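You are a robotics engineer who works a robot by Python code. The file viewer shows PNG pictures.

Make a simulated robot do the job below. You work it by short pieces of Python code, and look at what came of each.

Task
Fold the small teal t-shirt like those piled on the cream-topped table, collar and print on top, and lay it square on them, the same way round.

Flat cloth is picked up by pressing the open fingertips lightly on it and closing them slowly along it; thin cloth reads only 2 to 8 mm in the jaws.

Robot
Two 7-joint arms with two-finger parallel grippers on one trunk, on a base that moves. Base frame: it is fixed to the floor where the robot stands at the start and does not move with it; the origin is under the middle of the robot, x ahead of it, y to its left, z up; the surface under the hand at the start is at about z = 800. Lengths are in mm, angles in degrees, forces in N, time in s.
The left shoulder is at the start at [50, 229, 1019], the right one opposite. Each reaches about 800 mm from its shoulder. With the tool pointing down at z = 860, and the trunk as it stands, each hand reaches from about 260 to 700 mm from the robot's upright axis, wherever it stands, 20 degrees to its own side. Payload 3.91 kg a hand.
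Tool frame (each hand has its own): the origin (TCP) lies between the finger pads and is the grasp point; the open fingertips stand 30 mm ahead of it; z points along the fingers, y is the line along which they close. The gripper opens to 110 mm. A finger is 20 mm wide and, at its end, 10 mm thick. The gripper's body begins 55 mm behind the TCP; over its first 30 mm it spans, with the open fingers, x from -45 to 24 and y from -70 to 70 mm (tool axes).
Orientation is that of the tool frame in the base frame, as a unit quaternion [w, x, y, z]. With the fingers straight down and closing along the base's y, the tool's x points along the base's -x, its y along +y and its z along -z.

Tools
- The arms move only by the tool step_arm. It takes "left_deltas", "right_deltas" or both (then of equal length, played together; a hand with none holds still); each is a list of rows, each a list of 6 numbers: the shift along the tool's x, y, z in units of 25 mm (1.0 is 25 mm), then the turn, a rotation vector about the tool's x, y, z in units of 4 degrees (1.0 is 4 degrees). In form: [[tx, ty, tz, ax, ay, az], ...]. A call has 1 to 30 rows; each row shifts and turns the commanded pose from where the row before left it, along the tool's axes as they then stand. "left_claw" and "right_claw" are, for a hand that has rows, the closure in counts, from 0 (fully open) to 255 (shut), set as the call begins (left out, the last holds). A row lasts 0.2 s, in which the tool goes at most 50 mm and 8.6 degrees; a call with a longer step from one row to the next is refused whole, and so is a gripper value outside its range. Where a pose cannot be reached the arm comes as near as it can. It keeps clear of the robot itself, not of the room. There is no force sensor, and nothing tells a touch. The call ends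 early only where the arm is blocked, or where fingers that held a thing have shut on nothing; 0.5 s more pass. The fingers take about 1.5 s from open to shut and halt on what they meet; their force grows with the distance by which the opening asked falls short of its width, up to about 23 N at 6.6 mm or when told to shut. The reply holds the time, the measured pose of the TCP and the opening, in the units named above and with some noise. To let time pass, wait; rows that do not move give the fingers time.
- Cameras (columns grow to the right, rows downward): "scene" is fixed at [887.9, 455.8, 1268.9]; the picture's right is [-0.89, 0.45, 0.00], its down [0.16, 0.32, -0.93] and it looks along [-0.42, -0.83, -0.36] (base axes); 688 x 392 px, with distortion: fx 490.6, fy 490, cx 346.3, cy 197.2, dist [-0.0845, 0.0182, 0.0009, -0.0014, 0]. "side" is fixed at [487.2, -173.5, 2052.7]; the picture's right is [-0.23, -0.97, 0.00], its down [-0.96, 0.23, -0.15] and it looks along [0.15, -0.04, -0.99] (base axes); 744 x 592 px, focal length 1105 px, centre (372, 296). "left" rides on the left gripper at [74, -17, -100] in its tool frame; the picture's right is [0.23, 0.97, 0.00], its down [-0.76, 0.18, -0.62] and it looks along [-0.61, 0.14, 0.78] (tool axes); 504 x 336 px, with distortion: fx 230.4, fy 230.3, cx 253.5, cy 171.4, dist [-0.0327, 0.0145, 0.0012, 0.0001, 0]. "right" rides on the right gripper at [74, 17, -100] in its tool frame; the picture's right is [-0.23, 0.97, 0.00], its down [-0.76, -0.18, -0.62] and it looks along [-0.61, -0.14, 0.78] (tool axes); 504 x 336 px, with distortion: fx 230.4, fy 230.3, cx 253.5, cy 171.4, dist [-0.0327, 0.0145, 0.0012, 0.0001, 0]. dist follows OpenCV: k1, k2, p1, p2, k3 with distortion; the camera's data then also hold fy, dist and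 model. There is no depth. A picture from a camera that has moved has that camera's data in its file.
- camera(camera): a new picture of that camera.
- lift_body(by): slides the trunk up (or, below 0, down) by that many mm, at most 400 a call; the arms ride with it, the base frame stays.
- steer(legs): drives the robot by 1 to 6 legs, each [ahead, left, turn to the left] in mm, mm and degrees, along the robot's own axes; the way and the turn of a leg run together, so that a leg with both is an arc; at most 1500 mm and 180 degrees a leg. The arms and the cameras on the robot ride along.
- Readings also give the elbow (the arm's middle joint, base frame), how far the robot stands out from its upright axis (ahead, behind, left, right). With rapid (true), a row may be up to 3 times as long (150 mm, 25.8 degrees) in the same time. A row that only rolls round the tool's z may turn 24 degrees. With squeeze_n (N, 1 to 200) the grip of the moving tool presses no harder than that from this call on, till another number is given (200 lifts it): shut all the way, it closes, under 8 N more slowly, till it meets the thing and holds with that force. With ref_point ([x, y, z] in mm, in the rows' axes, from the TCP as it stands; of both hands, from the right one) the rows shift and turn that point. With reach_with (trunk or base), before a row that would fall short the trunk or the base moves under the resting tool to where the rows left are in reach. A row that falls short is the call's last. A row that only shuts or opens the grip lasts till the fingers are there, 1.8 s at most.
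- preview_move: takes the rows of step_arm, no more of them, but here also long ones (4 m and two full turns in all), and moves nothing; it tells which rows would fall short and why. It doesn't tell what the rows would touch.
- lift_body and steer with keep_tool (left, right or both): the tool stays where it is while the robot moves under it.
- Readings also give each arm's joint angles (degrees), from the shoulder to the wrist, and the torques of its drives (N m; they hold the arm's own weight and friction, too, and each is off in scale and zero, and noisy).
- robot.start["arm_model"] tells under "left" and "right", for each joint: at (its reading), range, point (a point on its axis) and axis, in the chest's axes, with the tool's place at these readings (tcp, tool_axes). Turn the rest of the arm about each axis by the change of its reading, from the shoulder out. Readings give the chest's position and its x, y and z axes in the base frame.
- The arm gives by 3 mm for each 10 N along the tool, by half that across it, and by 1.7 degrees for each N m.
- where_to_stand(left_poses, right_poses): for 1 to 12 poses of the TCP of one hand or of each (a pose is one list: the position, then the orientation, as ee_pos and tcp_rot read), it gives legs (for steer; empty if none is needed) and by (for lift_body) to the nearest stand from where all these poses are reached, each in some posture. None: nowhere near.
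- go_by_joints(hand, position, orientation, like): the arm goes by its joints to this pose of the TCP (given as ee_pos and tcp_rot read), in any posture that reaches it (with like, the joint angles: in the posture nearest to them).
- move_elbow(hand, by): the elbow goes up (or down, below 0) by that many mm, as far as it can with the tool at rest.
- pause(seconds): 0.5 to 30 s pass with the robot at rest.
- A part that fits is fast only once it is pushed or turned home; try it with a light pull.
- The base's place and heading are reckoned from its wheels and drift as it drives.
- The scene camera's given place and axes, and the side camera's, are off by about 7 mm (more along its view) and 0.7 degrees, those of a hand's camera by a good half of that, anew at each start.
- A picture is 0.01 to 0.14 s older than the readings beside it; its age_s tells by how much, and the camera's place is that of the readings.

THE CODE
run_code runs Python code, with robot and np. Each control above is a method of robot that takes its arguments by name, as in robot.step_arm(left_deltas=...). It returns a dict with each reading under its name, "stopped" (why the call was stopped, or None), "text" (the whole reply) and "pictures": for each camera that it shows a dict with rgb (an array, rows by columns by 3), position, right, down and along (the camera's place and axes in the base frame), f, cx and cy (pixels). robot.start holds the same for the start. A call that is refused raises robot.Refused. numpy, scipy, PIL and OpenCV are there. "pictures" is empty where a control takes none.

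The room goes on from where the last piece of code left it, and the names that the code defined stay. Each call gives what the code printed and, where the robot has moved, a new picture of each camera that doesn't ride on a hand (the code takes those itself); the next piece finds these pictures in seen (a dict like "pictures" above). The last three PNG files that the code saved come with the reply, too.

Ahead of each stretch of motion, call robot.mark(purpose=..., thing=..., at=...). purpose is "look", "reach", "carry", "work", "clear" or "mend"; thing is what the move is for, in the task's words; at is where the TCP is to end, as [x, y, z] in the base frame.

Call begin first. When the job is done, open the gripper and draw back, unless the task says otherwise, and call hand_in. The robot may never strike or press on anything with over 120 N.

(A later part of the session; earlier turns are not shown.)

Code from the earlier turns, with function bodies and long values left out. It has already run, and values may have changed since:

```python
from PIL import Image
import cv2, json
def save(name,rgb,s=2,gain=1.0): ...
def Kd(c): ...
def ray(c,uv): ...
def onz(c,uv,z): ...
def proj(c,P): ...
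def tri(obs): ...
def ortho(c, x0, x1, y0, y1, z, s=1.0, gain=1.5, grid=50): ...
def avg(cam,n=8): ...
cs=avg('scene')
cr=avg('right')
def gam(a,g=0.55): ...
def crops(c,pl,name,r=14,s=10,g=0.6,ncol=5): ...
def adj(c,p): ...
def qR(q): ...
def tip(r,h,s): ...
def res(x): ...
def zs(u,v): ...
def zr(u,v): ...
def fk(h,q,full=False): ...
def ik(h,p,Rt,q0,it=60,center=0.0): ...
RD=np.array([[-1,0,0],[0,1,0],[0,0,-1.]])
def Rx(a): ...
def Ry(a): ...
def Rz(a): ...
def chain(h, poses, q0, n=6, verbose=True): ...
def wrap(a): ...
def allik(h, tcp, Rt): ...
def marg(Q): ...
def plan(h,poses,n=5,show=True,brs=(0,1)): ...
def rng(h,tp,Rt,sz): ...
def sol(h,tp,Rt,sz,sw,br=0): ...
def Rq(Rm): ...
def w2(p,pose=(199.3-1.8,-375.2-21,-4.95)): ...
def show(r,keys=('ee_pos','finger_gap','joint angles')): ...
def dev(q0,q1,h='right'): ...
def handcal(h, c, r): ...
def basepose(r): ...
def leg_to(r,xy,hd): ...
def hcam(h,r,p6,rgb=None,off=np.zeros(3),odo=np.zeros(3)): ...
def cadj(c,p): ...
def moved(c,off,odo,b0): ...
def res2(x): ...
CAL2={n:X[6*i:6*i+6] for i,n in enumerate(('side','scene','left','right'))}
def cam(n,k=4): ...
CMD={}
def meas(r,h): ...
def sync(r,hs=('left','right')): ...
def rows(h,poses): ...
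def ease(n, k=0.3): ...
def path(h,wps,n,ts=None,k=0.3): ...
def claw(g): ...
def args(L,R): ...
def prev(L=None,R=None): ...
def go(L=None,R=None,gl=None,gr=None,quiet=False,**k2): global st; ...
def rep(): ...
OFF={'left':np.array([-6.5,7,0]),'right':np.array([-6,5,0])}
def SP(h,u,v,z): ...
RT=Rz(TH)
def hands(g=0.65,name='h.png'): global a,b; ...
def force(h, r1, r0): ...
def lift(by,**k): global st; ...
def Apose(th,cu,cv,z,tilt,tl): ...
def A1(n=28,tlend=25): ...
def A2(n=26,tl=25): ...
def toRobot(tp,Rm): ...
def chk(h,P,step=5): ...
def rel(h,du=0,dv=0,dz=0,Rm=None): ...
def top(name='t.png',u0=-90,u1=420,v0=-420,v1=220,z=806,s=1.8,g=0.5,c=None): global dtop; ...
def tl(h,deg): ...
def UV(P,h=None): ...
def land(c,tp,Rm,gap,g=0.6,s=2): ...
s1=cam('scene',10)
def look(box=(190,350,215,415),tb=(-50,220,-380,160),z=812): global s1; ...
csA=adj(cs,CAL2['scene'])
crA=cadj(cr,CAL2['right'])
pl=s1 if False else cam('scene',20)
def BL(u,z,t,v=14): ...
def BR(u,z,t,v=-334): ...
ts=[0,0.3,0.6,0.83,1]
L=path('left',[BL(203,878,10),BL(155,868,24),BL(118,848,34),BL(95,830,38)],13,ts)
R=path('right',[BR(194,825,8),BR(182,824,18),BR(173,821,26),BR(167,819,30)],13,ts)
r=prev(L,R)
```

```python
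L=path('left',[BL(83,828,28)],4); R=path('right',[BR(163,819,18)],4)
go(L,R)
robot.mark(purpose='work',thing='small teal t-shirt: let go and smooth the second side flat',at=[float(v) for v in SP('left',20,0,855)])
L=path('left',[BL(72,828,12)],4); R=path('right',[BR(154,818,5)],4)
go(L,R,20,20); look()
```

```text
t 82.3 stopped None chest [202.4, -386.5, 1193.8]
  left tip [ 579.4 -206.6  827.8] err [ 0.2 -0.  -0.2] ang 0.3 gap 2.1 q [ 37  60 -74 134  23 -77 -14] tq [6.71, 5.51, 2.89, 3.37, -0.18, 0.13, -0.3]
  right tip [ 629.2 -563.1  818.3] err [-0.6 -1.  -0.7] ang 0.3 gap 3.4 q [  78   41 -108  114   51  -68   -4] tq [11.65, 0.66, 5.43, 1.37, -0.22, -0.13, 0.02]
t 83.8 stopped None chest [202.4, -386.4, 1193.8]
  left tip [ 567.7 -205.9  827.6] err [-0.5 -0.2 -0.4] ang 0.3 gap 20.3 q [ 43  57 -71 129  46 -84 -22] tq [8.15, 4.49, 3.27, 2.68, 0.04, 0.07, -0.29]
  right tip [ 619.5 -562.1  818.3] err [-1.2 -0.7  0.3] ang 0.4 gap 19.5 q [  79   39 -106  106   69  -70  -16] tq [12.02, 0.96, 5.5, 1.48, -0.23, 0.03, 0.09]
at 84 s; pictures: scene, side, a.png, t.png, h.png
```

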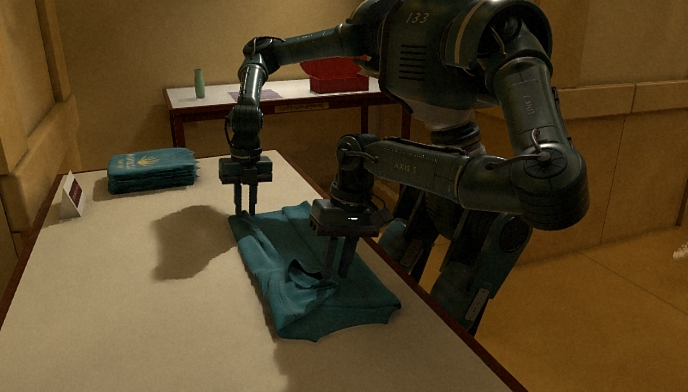

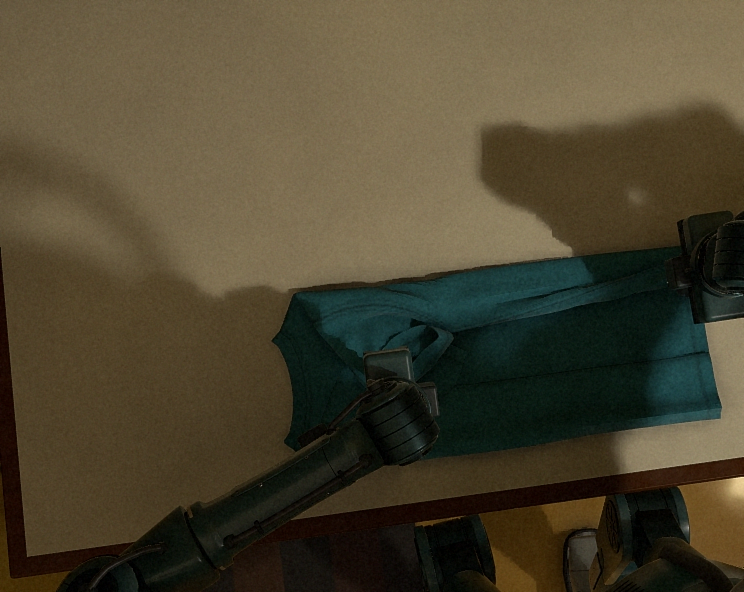

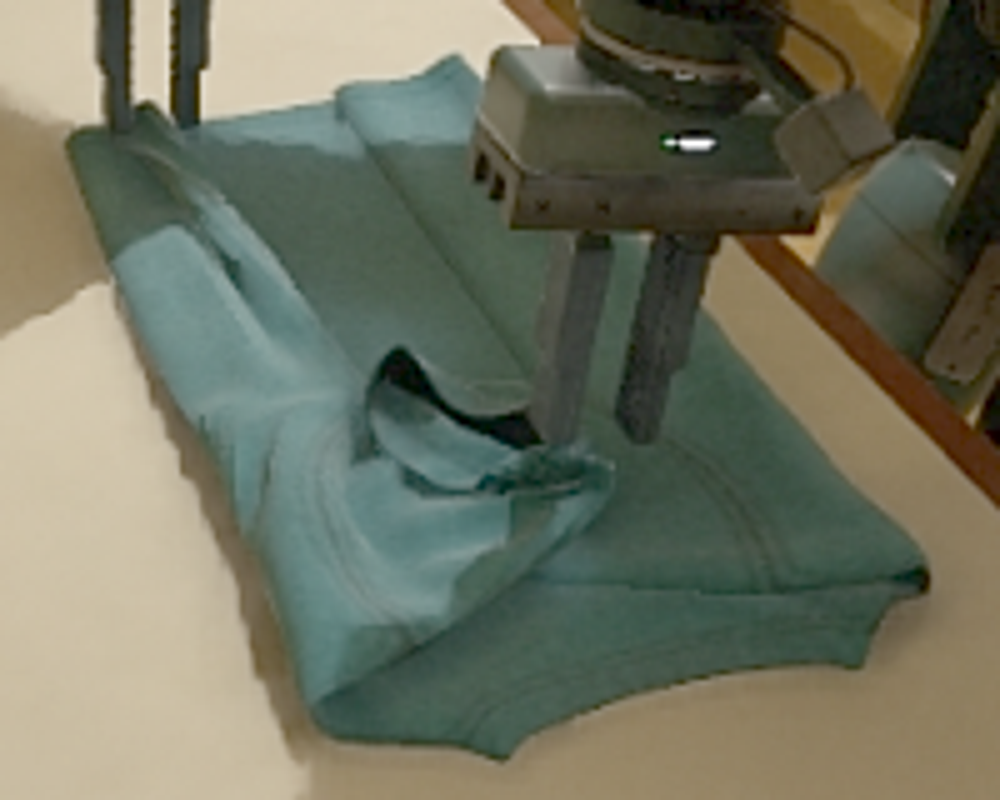

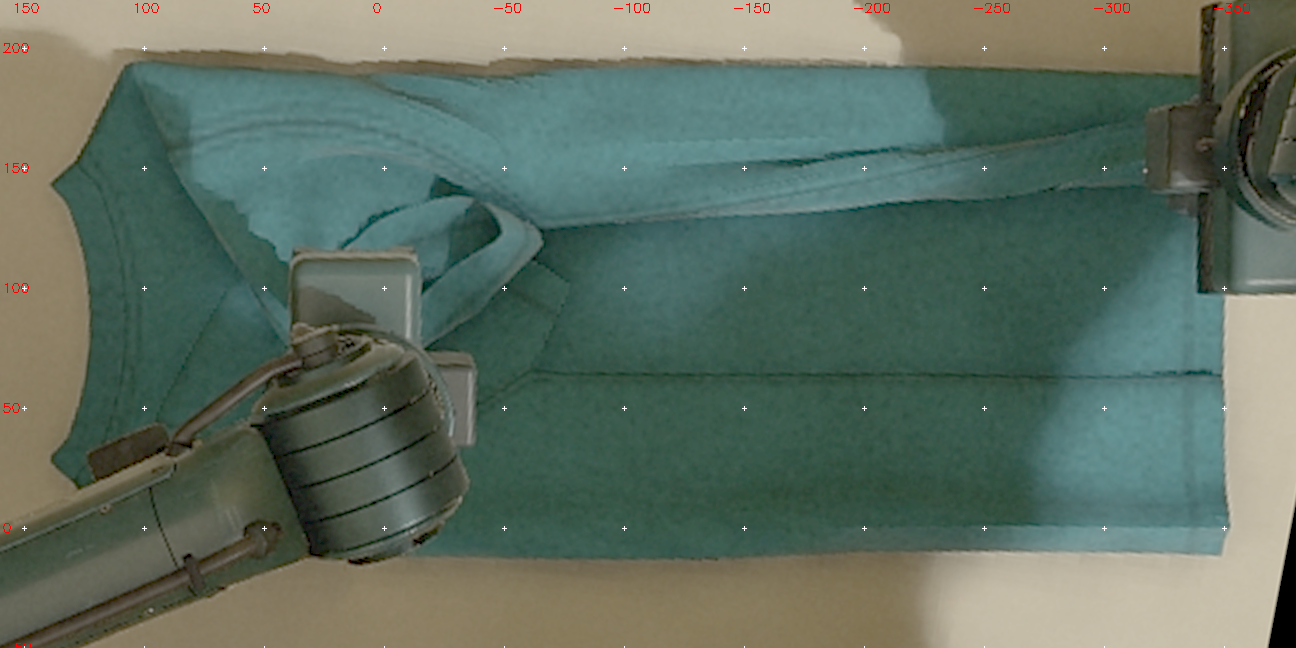

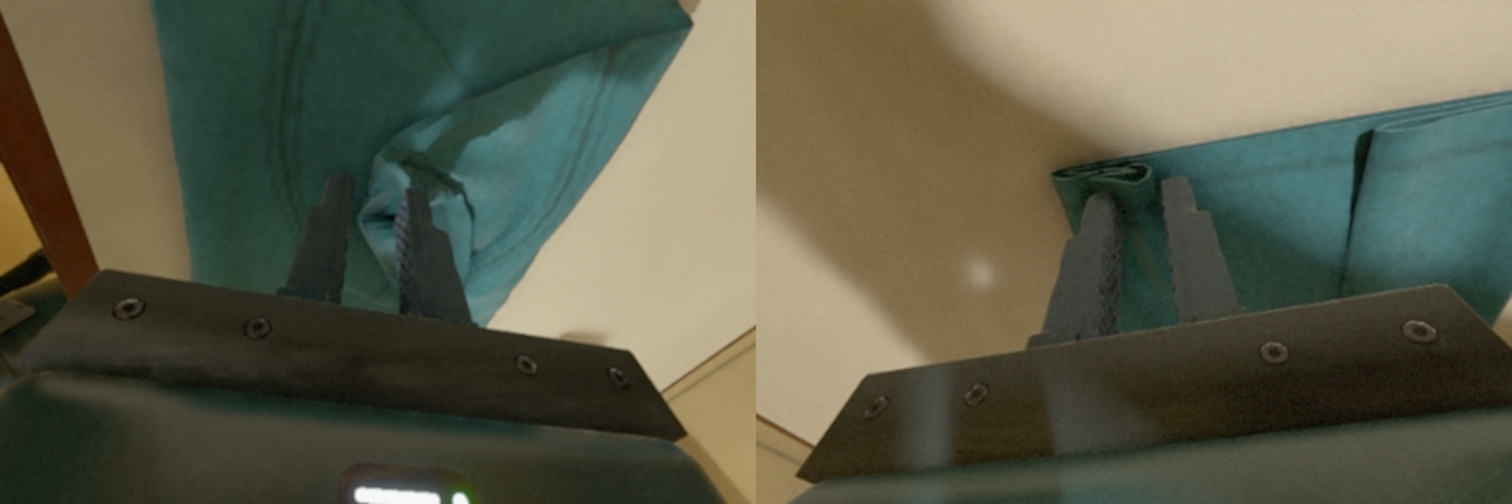

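```python
L=path('left',[BL(52,823,4,10),BL(12,820,0,0)],9); R=path('right',[BR(135,816.5,0),BR(100,814,0)],9)
r=prev(L,R)
if 'every row is in reach' in r['text']:
    go(L,R); look()
```

```text
left_deltas 9 max step mm 9 deg 3.5
right_deltas 9 max step mm 8 deg 2.1
every row is in reach
t 85.9 stopped None chest [202.4, -386.4, 1193.4]
  left tip [ 507.2 -214.6  819.8] err [-0.1 -0.1 -0.2] ang 0.5 gap 20.3 q [ 43  55 -74 131  55 -89 -19] tq [7.19, 3.96, 3.02, 3.21, 0.17, 0.02, -0.28]
  right tip [ 565.6 -557.5  813.9] err [-1.3 -0.7 -0.1] ang 0.2 gap 19.5 q [  78   41 -107  113   71  -71  -12] tq [10.88, 1.23, 5.06, 1.65, 0.0, -0.1, 0.05]
at 86 s; pictures: scene, side, a.png, t.png, h.png
```

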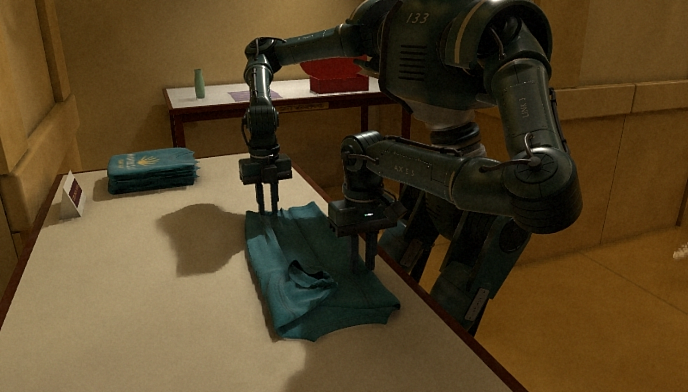

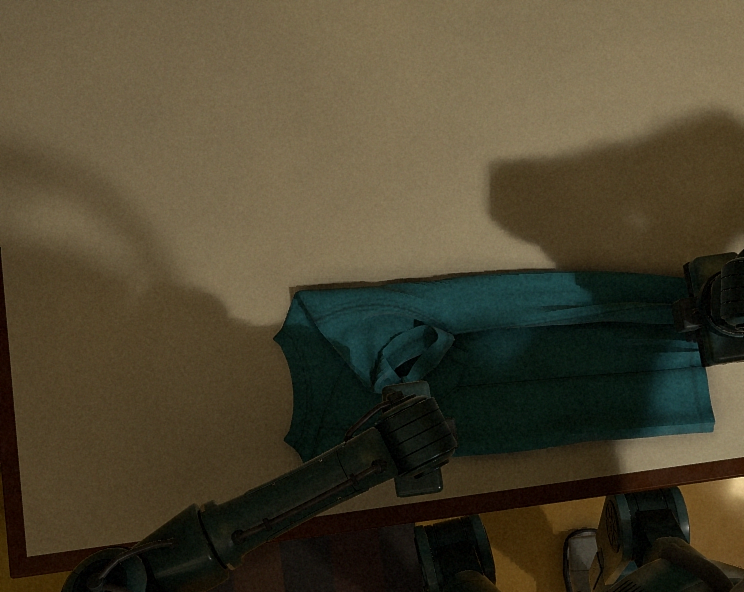

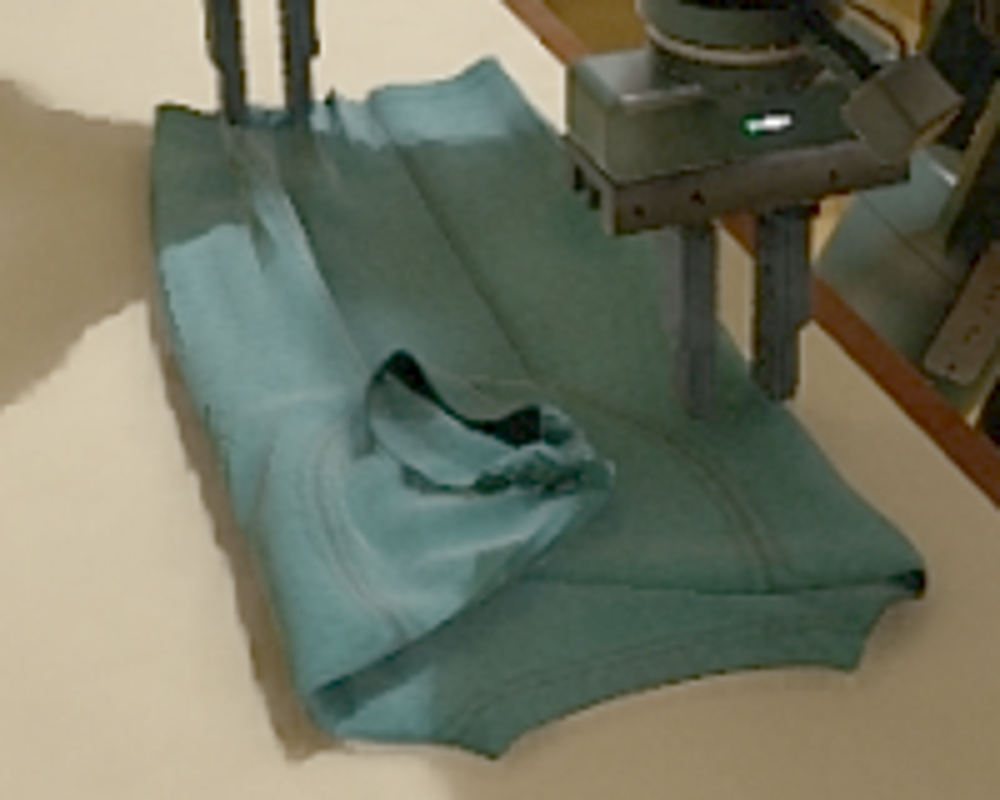

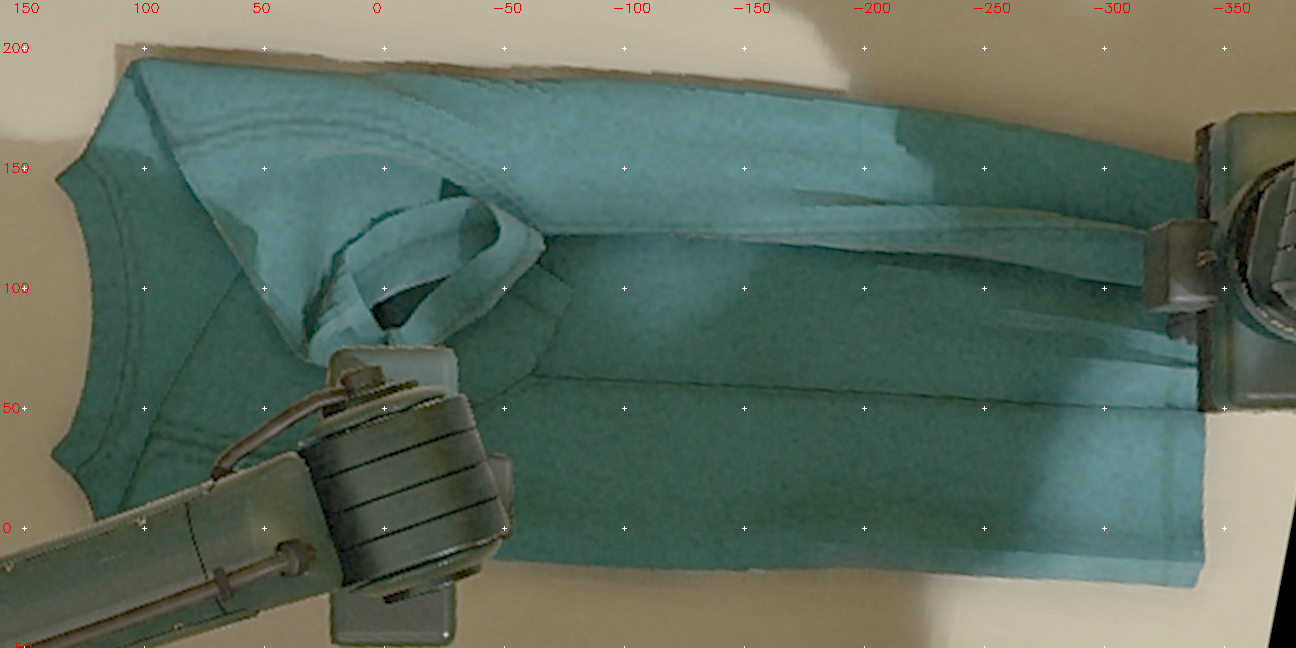

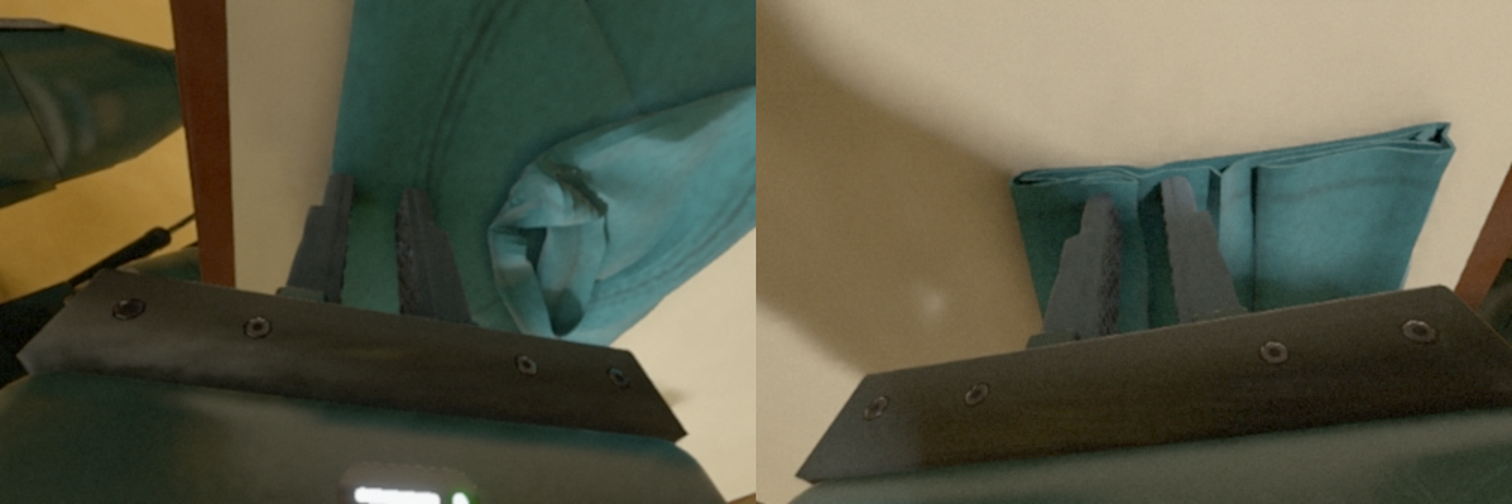

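```python
robot.mark(purpose='mend',thing='small teal t-shirt: hem end dragged out of line',at=[float(v) for v in SP('right',141,-336,844)])
R=path('right',[BR(141,814,0,-338)],7)
go(None,R); look()
```

```text
t 87.7 stopped None chest [202.4, -386.5, 1193.4]
  left tip [ 507.5 -214.7  819.8] err [ 0.2 -0.2 -0.2] ang 0.5 gap 20.3 q [ 43  55 -74 131  55 -89 -19] tq [7.43, 4.89, 3.02, 3.27, 0.17, 0.1, -0.24]
  right tip [ 606.8 -565.3  814. ] err [-0.7 -1.   0. ] ang 0.2 gap 19.5 q [  79   39 -105  104   75  -71  -19] tq [12.19, 0.4, 5.66, 1.16, -0.1, 0.0, 0.05]
at 88 s; pictures: scene, side, a.png, t.png, h.png
```

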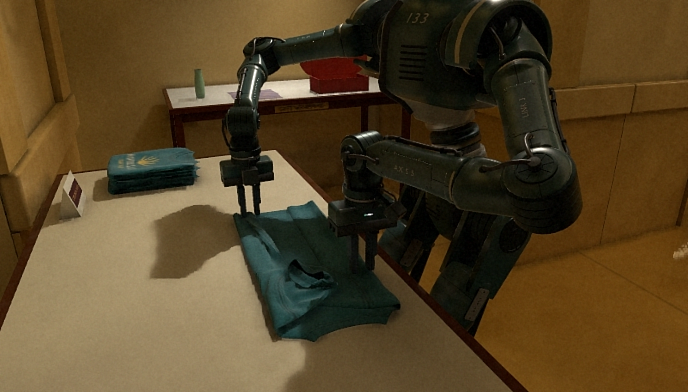

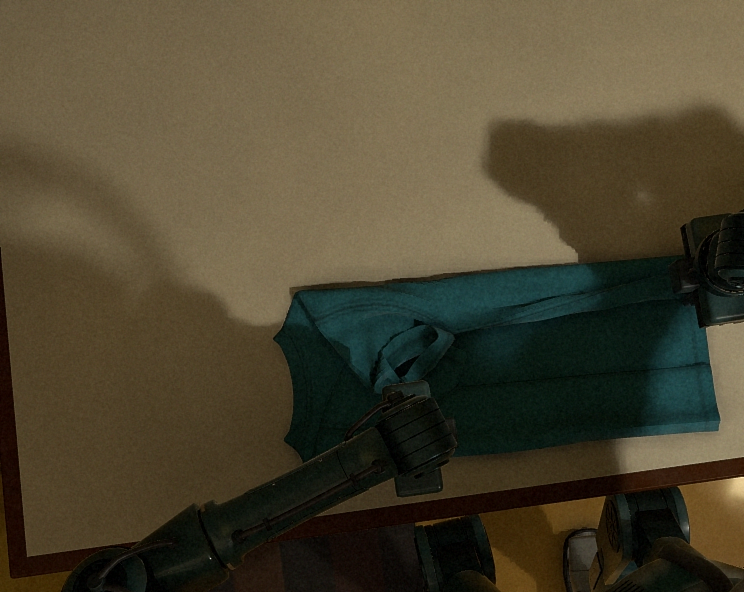

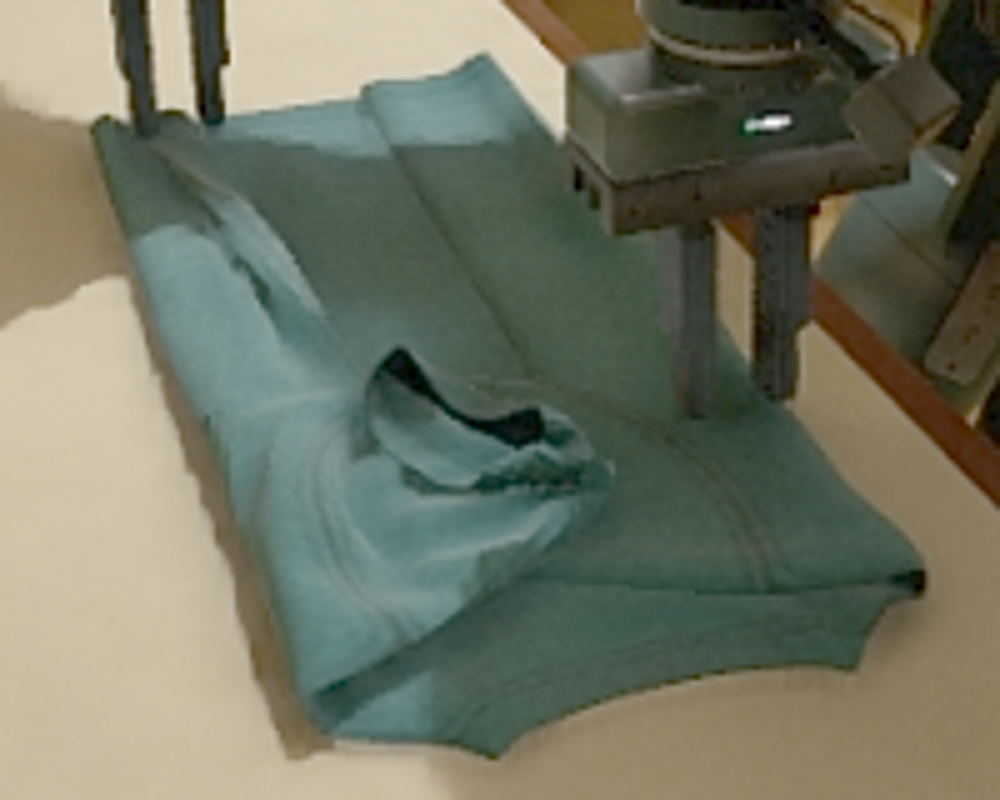

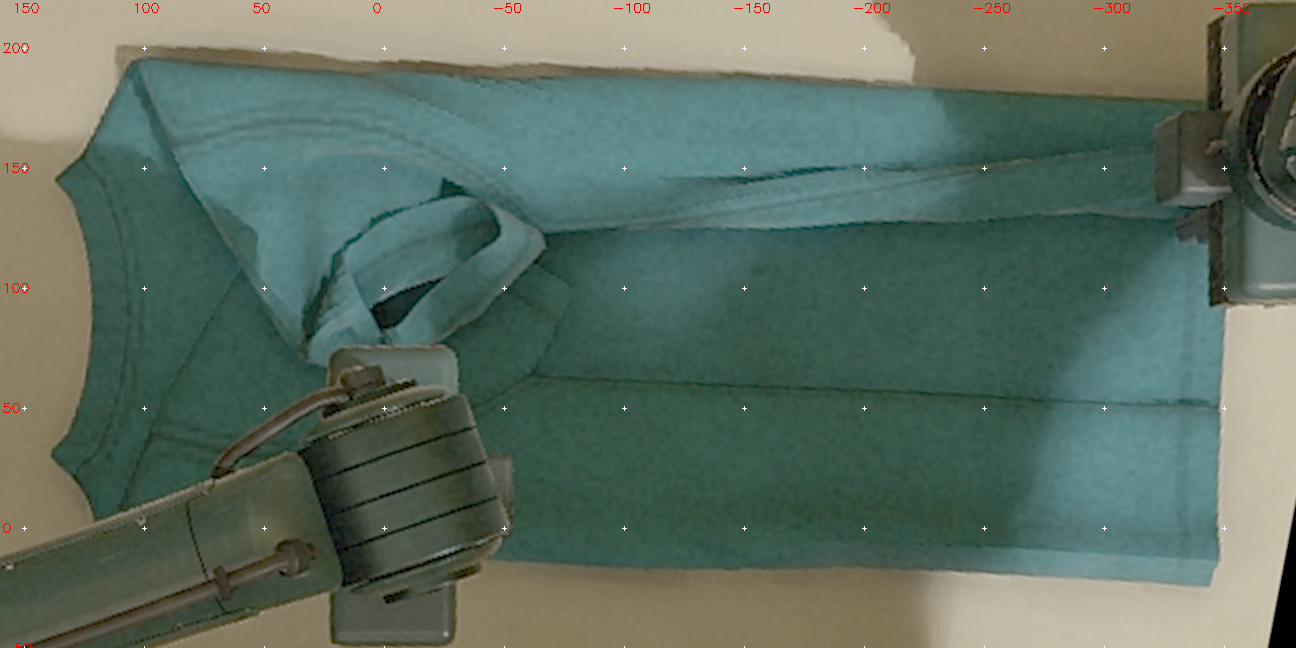

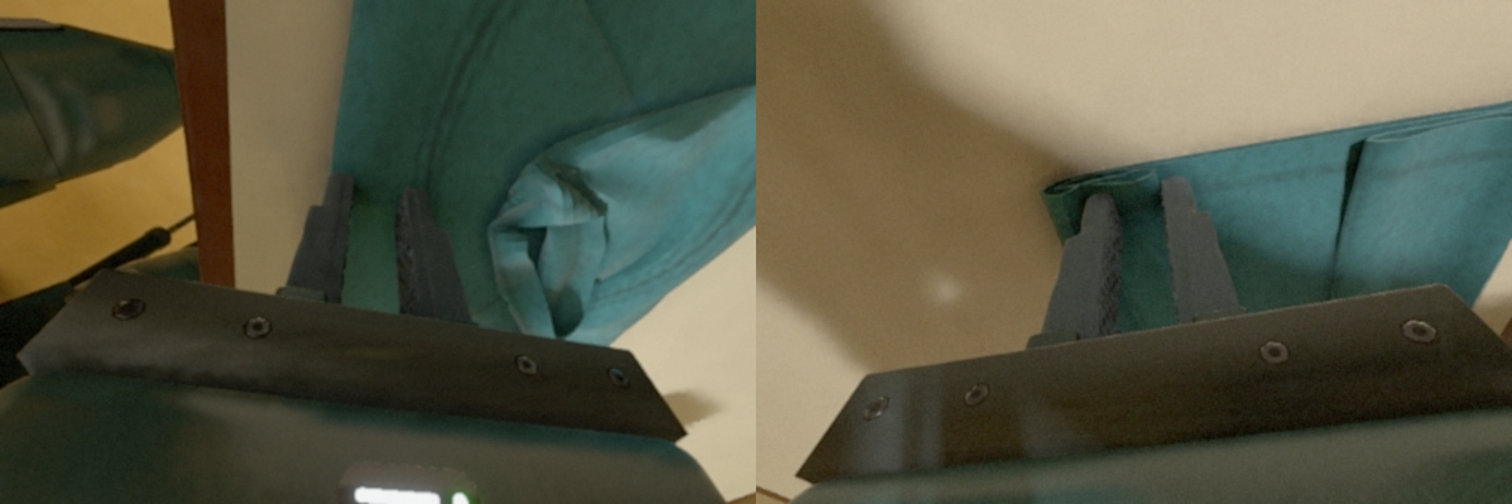

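```python
def zoom(c,x0,y0,w,h,s,g=0.5,grid=10):
    im=cv2.resize(gam(c['rgb'][y0:y0+h,x0:x0+w],g),None,fx=s,fy=s,interpolation=cv2.INTER_CUBIC)
    for x_ in range(-(-x0//grid)*grid,x0+w,grid):
        cv2.putText(im,str(x_),(int((x_-x0+.5)*s)-10,10),0,0.38,(255,255,0),1)
        for y_ in range(-(-y0//grid)*grid,y0+h,grid): cv2.circle(im,(int((x_-x0+.5)*s),int((y_-y0+.5)*s)),1,(255,60,60),-1)
    for y_ in range(-(-y0//grid)*grid,y0+h,grid): cv2.putText(im,str(y_),(0,int((y_-y0+.5)*s)+4),0,0.38,(255,255,0),1)
    return im
s1=cam('scene',16); d1=cam('side',16); a=cam('left',8)
def boost(c,lo=0,hi=110):
    c=dict(c); c['rgb']=np.clip((c['rgb'].astype(float)-lo)/(hi-lo)*255,0,255).astype(np.uint8); return c
Image.fromarray(zoom(boost(s1,0,90),265,245,90,70,12,0.8)).save('a.png')
Image.fromarray(zoom(boost(d1,0,90),350,295,120,110,9,0.8)).save('b.png')
Image.fromarray(zoom(boost(a,0,140),300,60,160,170,6,0.9)).save('c.png')
```

```text
at 88 s; pictures: a.png, b.png, c.png
```

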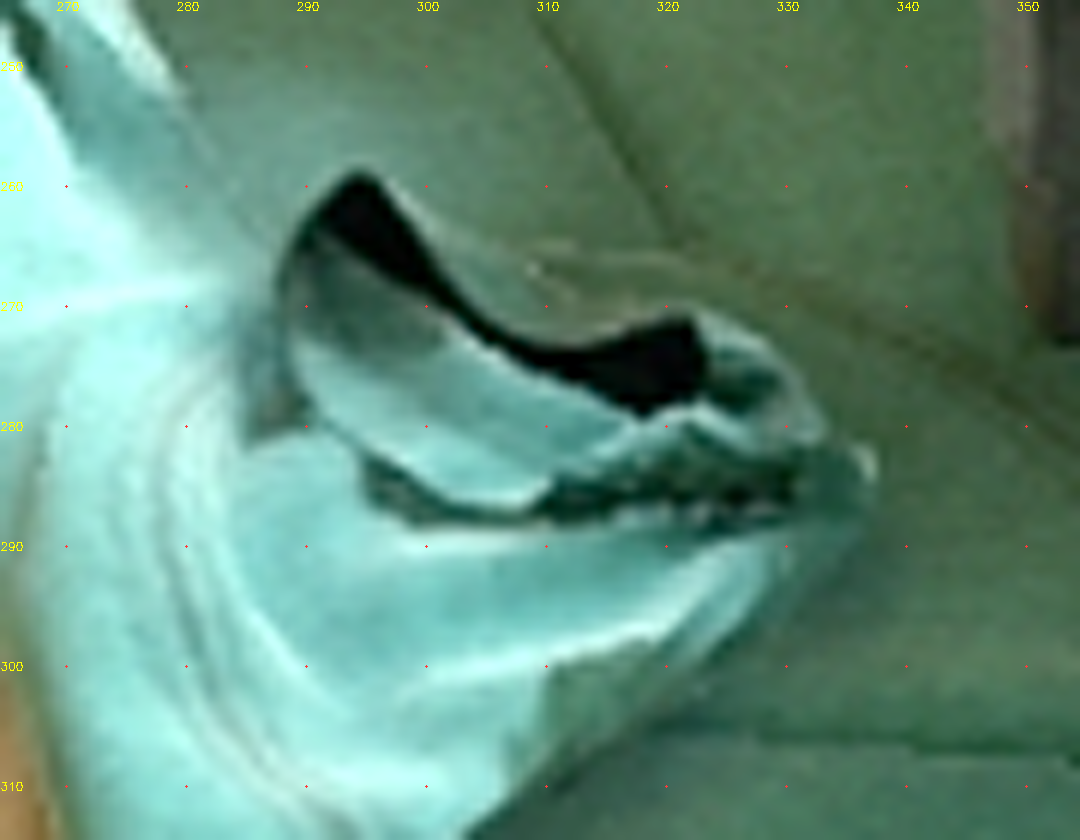

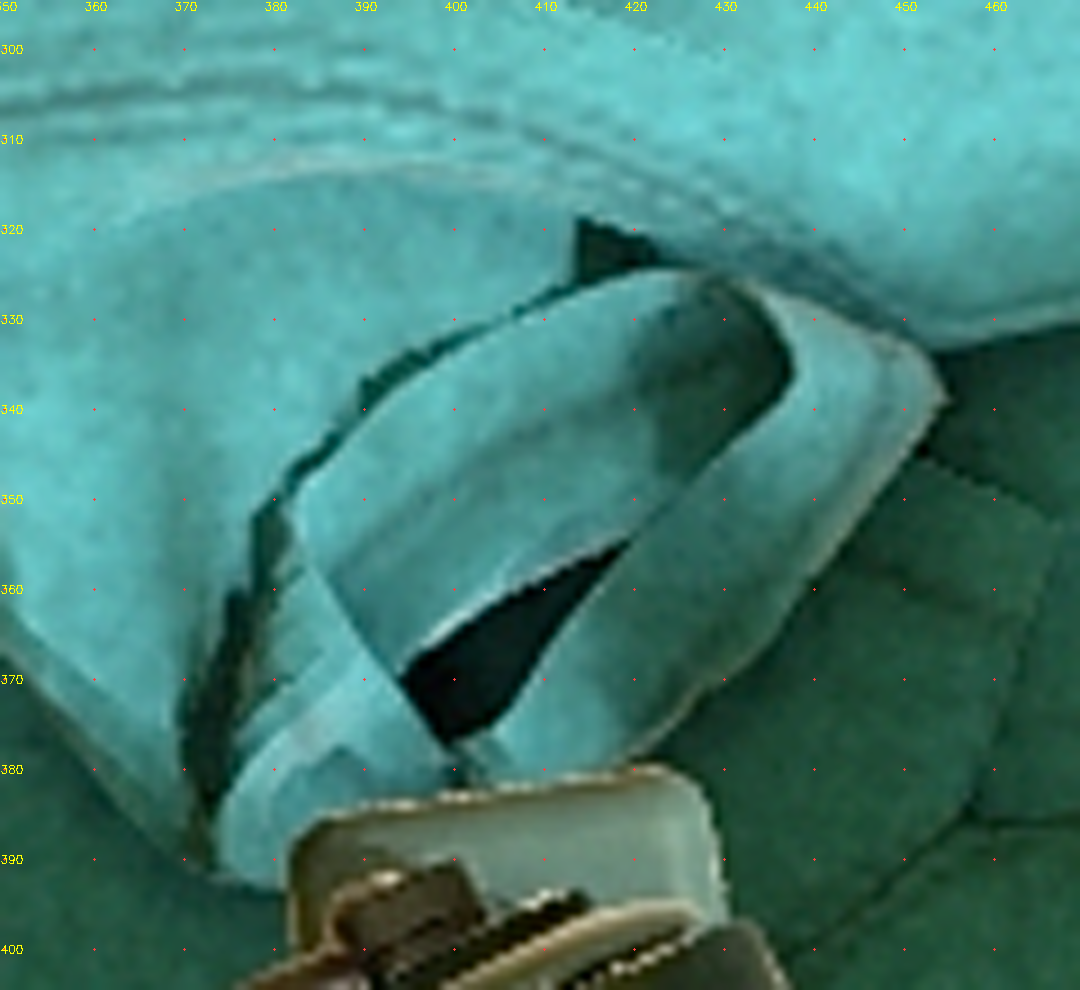

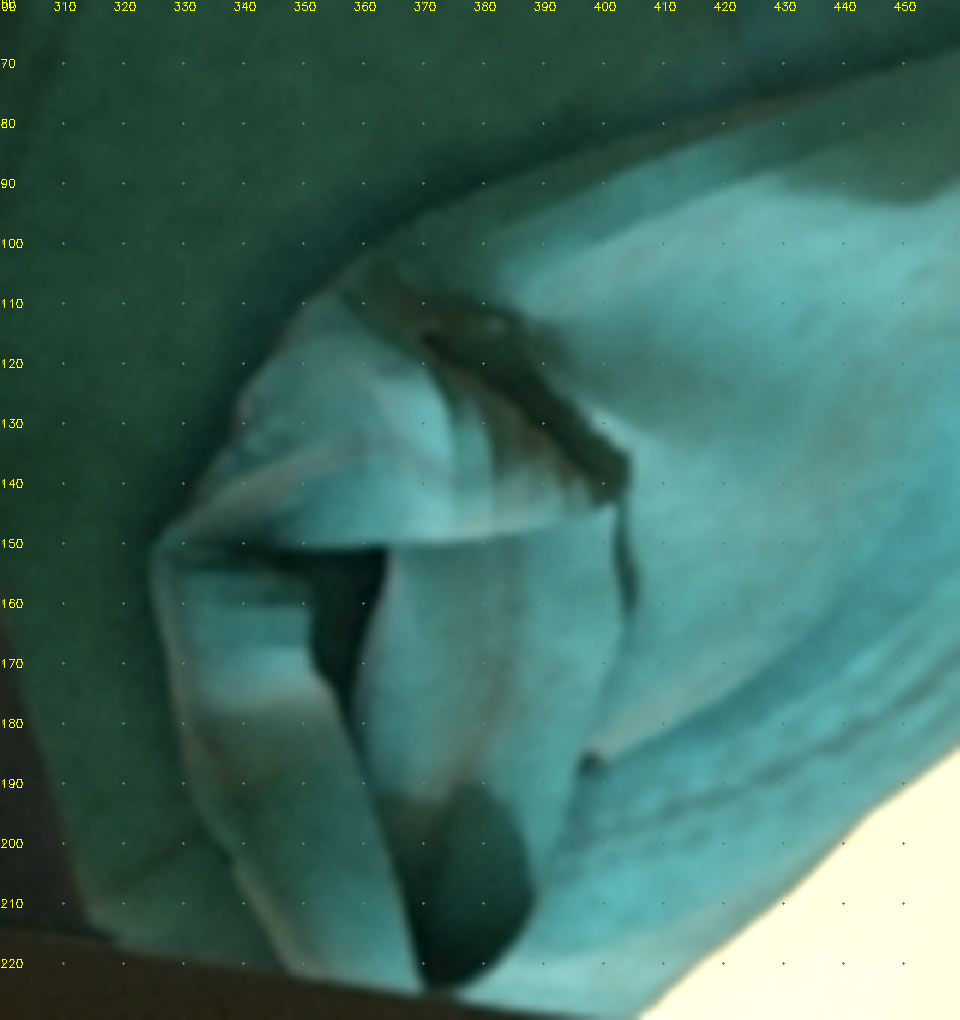

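```python
aT=dict(a); aT['position']=a['position']-OFF['left']
def T3(nm,*ob):
    P,e=tri(ob); print(nm,UV(P)[0].round(1),round(P[2],1),e); return P
T3('peak',(s1,(294.5,258.5)),(d1,(437.5,335)),(aT,(372,224)))
T3('tipcorner',(s1,(308,286)),(d1,(381.5,351)),(aT,(402,143)))
T3('far rim',(s1,(288,269)),(d1,(425,324.5)),(aT,(389,209)))
T3('near rim',(s1,(321,270.5)),(d1,(405,376)),(aT,(351,171)))
T3('fold end',(s1,(337,285)),(d1,(374,389)),(aT,(356,108)))
T3('shadow',(s1,(284.5,281.5)),(d1,(414,318.5)),(aT,(397,185.5)))
T3('sl1 corner',(s1,(300,265.5)),(d1,(467,352)))
T3('sl1 pit',(s1,(321,265.5)),(d1,(457.5,385)),(aT,(315,213)))
```

```text
peak [119.9 -46.6] 839.1 [1.0, 1.0, 1.2]
tipcorner [114.6  16.1] 818.0 [1.2, 1.2, 0.7]
far rim [135.1 -36.3] 827.6 [0.2, 1.4, 1.5]
near rim [82.8 -5.8] 829.9 [1.5, 1.7, 0.9]
fold end [70.8 31.6] 818.6 [1.5, 1.9, 0.5]
shadow [145.5 -25.8] 809.5 [0.7, 1.5, 1.4]
sl1 corner [101.  -79.4] 804.2 [0.1, 0.1]
sl1 pit [ 70.8 -57.9] 817.5 [8.5, 7.5, 11.0]
at 88 s; pictures: none, as the robot has not moved
```

```python
robot.mark(purpose='mend',thing='small teal t-shirt: sleeve cuff curled back',at=[float(v) for v in SP('left',98,-22,844)])
def CL(u,v,z,t=0,yaw=27): return (SP('left',u,v,z),RT@Rz(yaw)@Ry(-t)@Rz(270)@RD)
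L=path('left',[CL(18,-1,848,0,4),CL(60,-12,858,0,16),CL(97,-22,838)],11)
R=path('right',[BR(141,835,0,-338),BR(145,870,0,-340)],11)
r=prev(L,R)
if 'every row is in reach' in r['text']:
    go(L[:3],R[:3],quiet=True); go(L[3:],R[3:],84,None); look()
    Image.fromarray(land(a,*CL(97,-22,812),84)).save('h.png')
```

```text
left_deltas 11 max step mm 17 deg 3.9
right_deltas 11 max step mm 7 deg 0.0
every row is in reach
t 91.6 stopped None chest [202.5, -386.5, 1193.4]
  left tip [ 590.4 -243.7  837.5] err [ 0.4 -0.  -0.5] ang 0.4 gap 84.5 q [ 48  44 -67 115  61 -95   0] tq [9.92, 3.75, 3.92, 3.03, 0.14, 0.06, -0.3]
  right tip [ 610.6 -567.8  869.7] err [-0.7 -1.2 -0.3] ang 0.2 gap 19.5 q [  85   41 -104  108   81  -76  -20] tq [11.59, 1.19, 5.98, 0.87, -0.03, -0.07, 0.06]
at 92 s; pictures: scene, side, a.png, t.png, h.png
```

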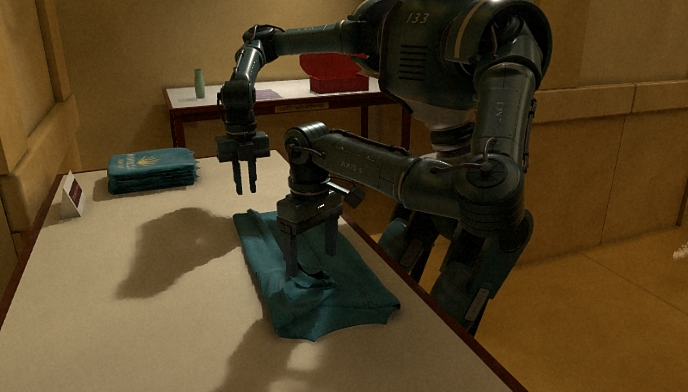

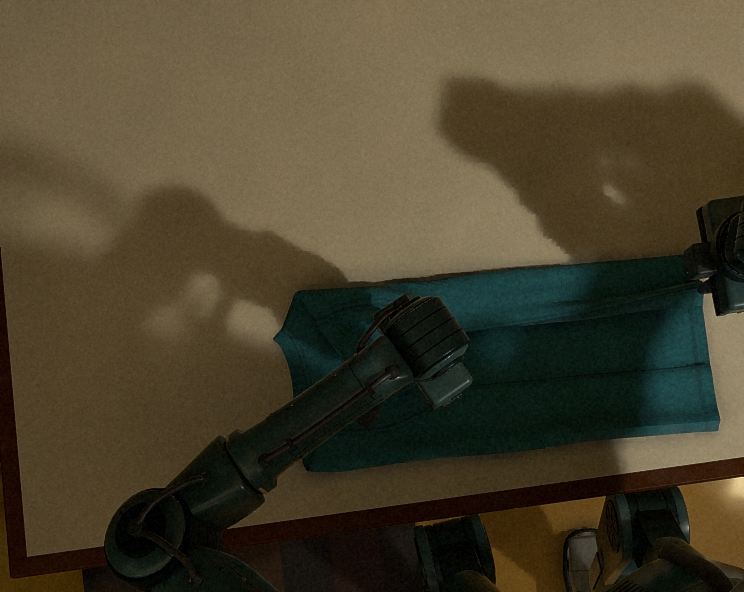

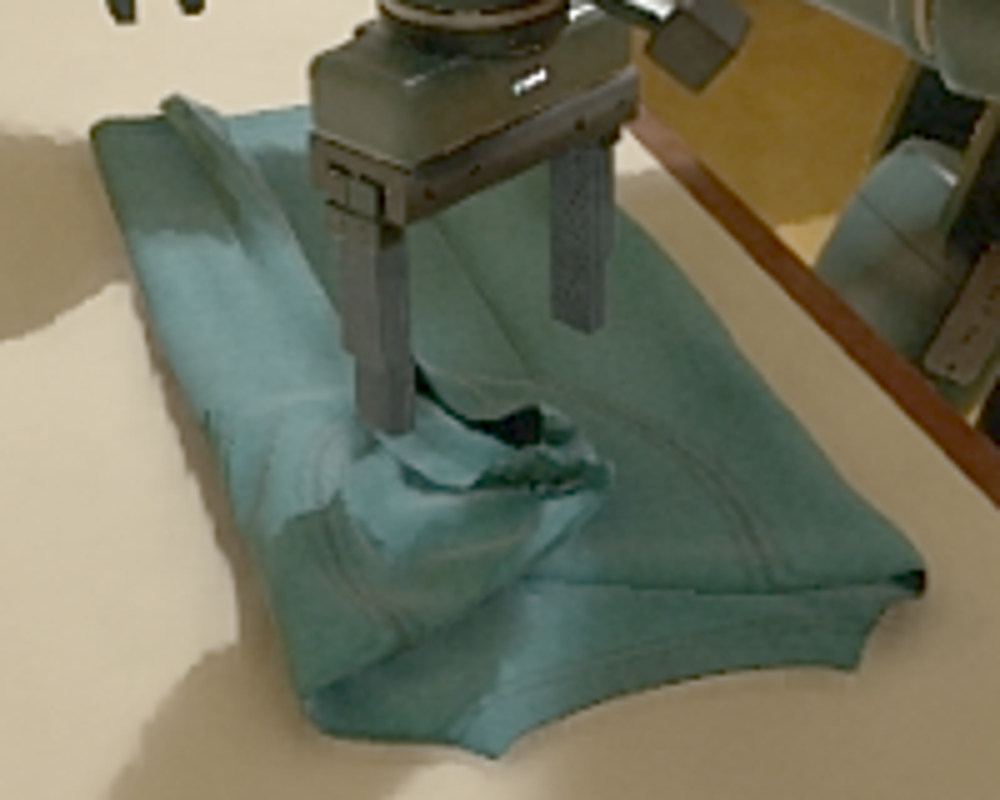

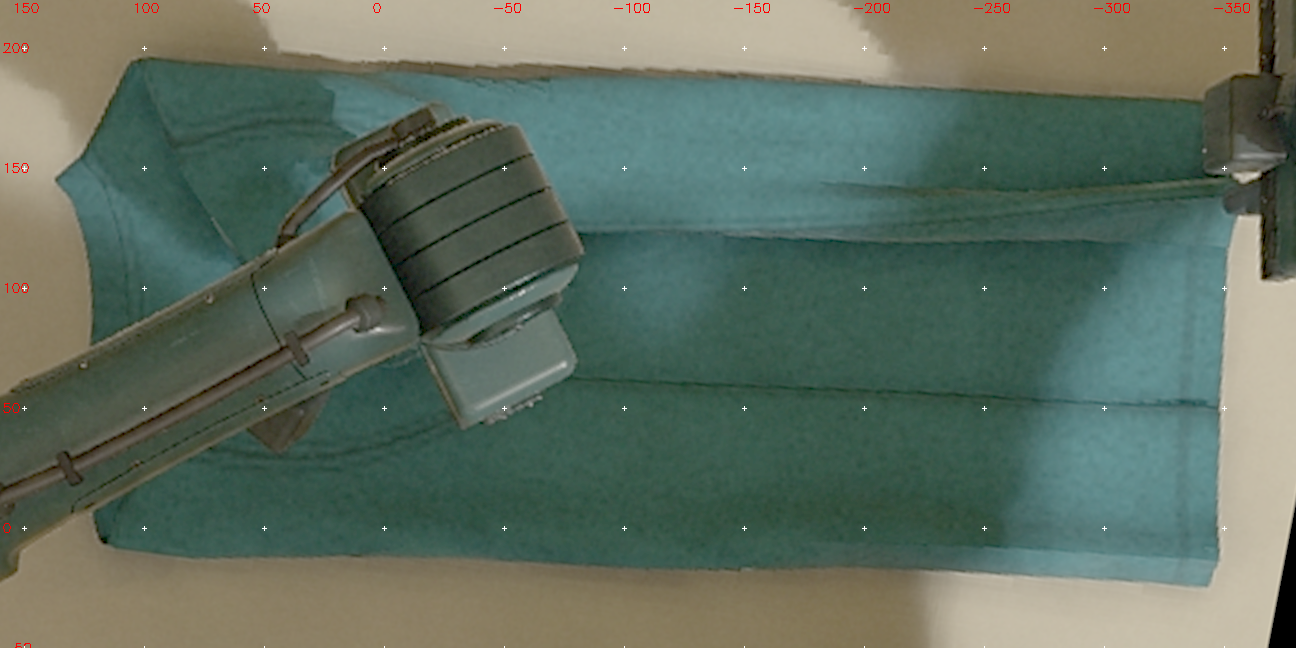

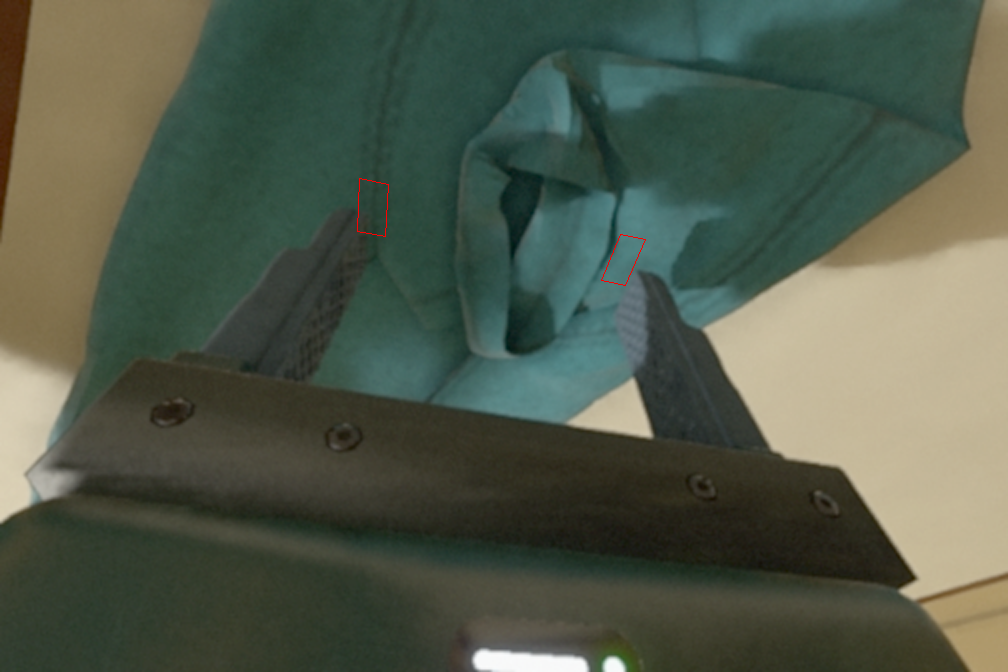

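```python
L=path('left',[CL(99,-21,813.5)],7)
R=path('right',[BR(168,850,0,-325),BR(174,821,0,-315)],7)
go(L,R,quiet=True)
L=[CMD['left']]*4+path('left',[CL(96,-22.5,815.5)],6)
R=path('right',[BR(140,819,0,-315),BR(86,817,0,-315)],10)
go(L,R,0,None,squeeze_n=7.5); look()
```

```text
t 96.1 stopped None chest [202.5, -386.2, 1192.7]
  left tip [ 589.8 -244.7  814.6] err [ 0.7 -0.6 -0.9] ang 0.3 gap 48.4 q [ 46  43 -68 113  58 -92  -1] tq [9.55, 3.54, 3.79, 3.32, 0.16, 0.09, -0.22]
  right tip [ 553.7 -537.1  816.3] err [-1.  -0.5 -0.7] ang 0.2 gap 19.5 q [  78   38 -107  115   70  -72   -7] tq [10.95, 0.47, 5.22, 1.29, 0.06, -0.02, 0.0]
at 97 s; pictures: scene, side, a.png, t.png, h.png
```

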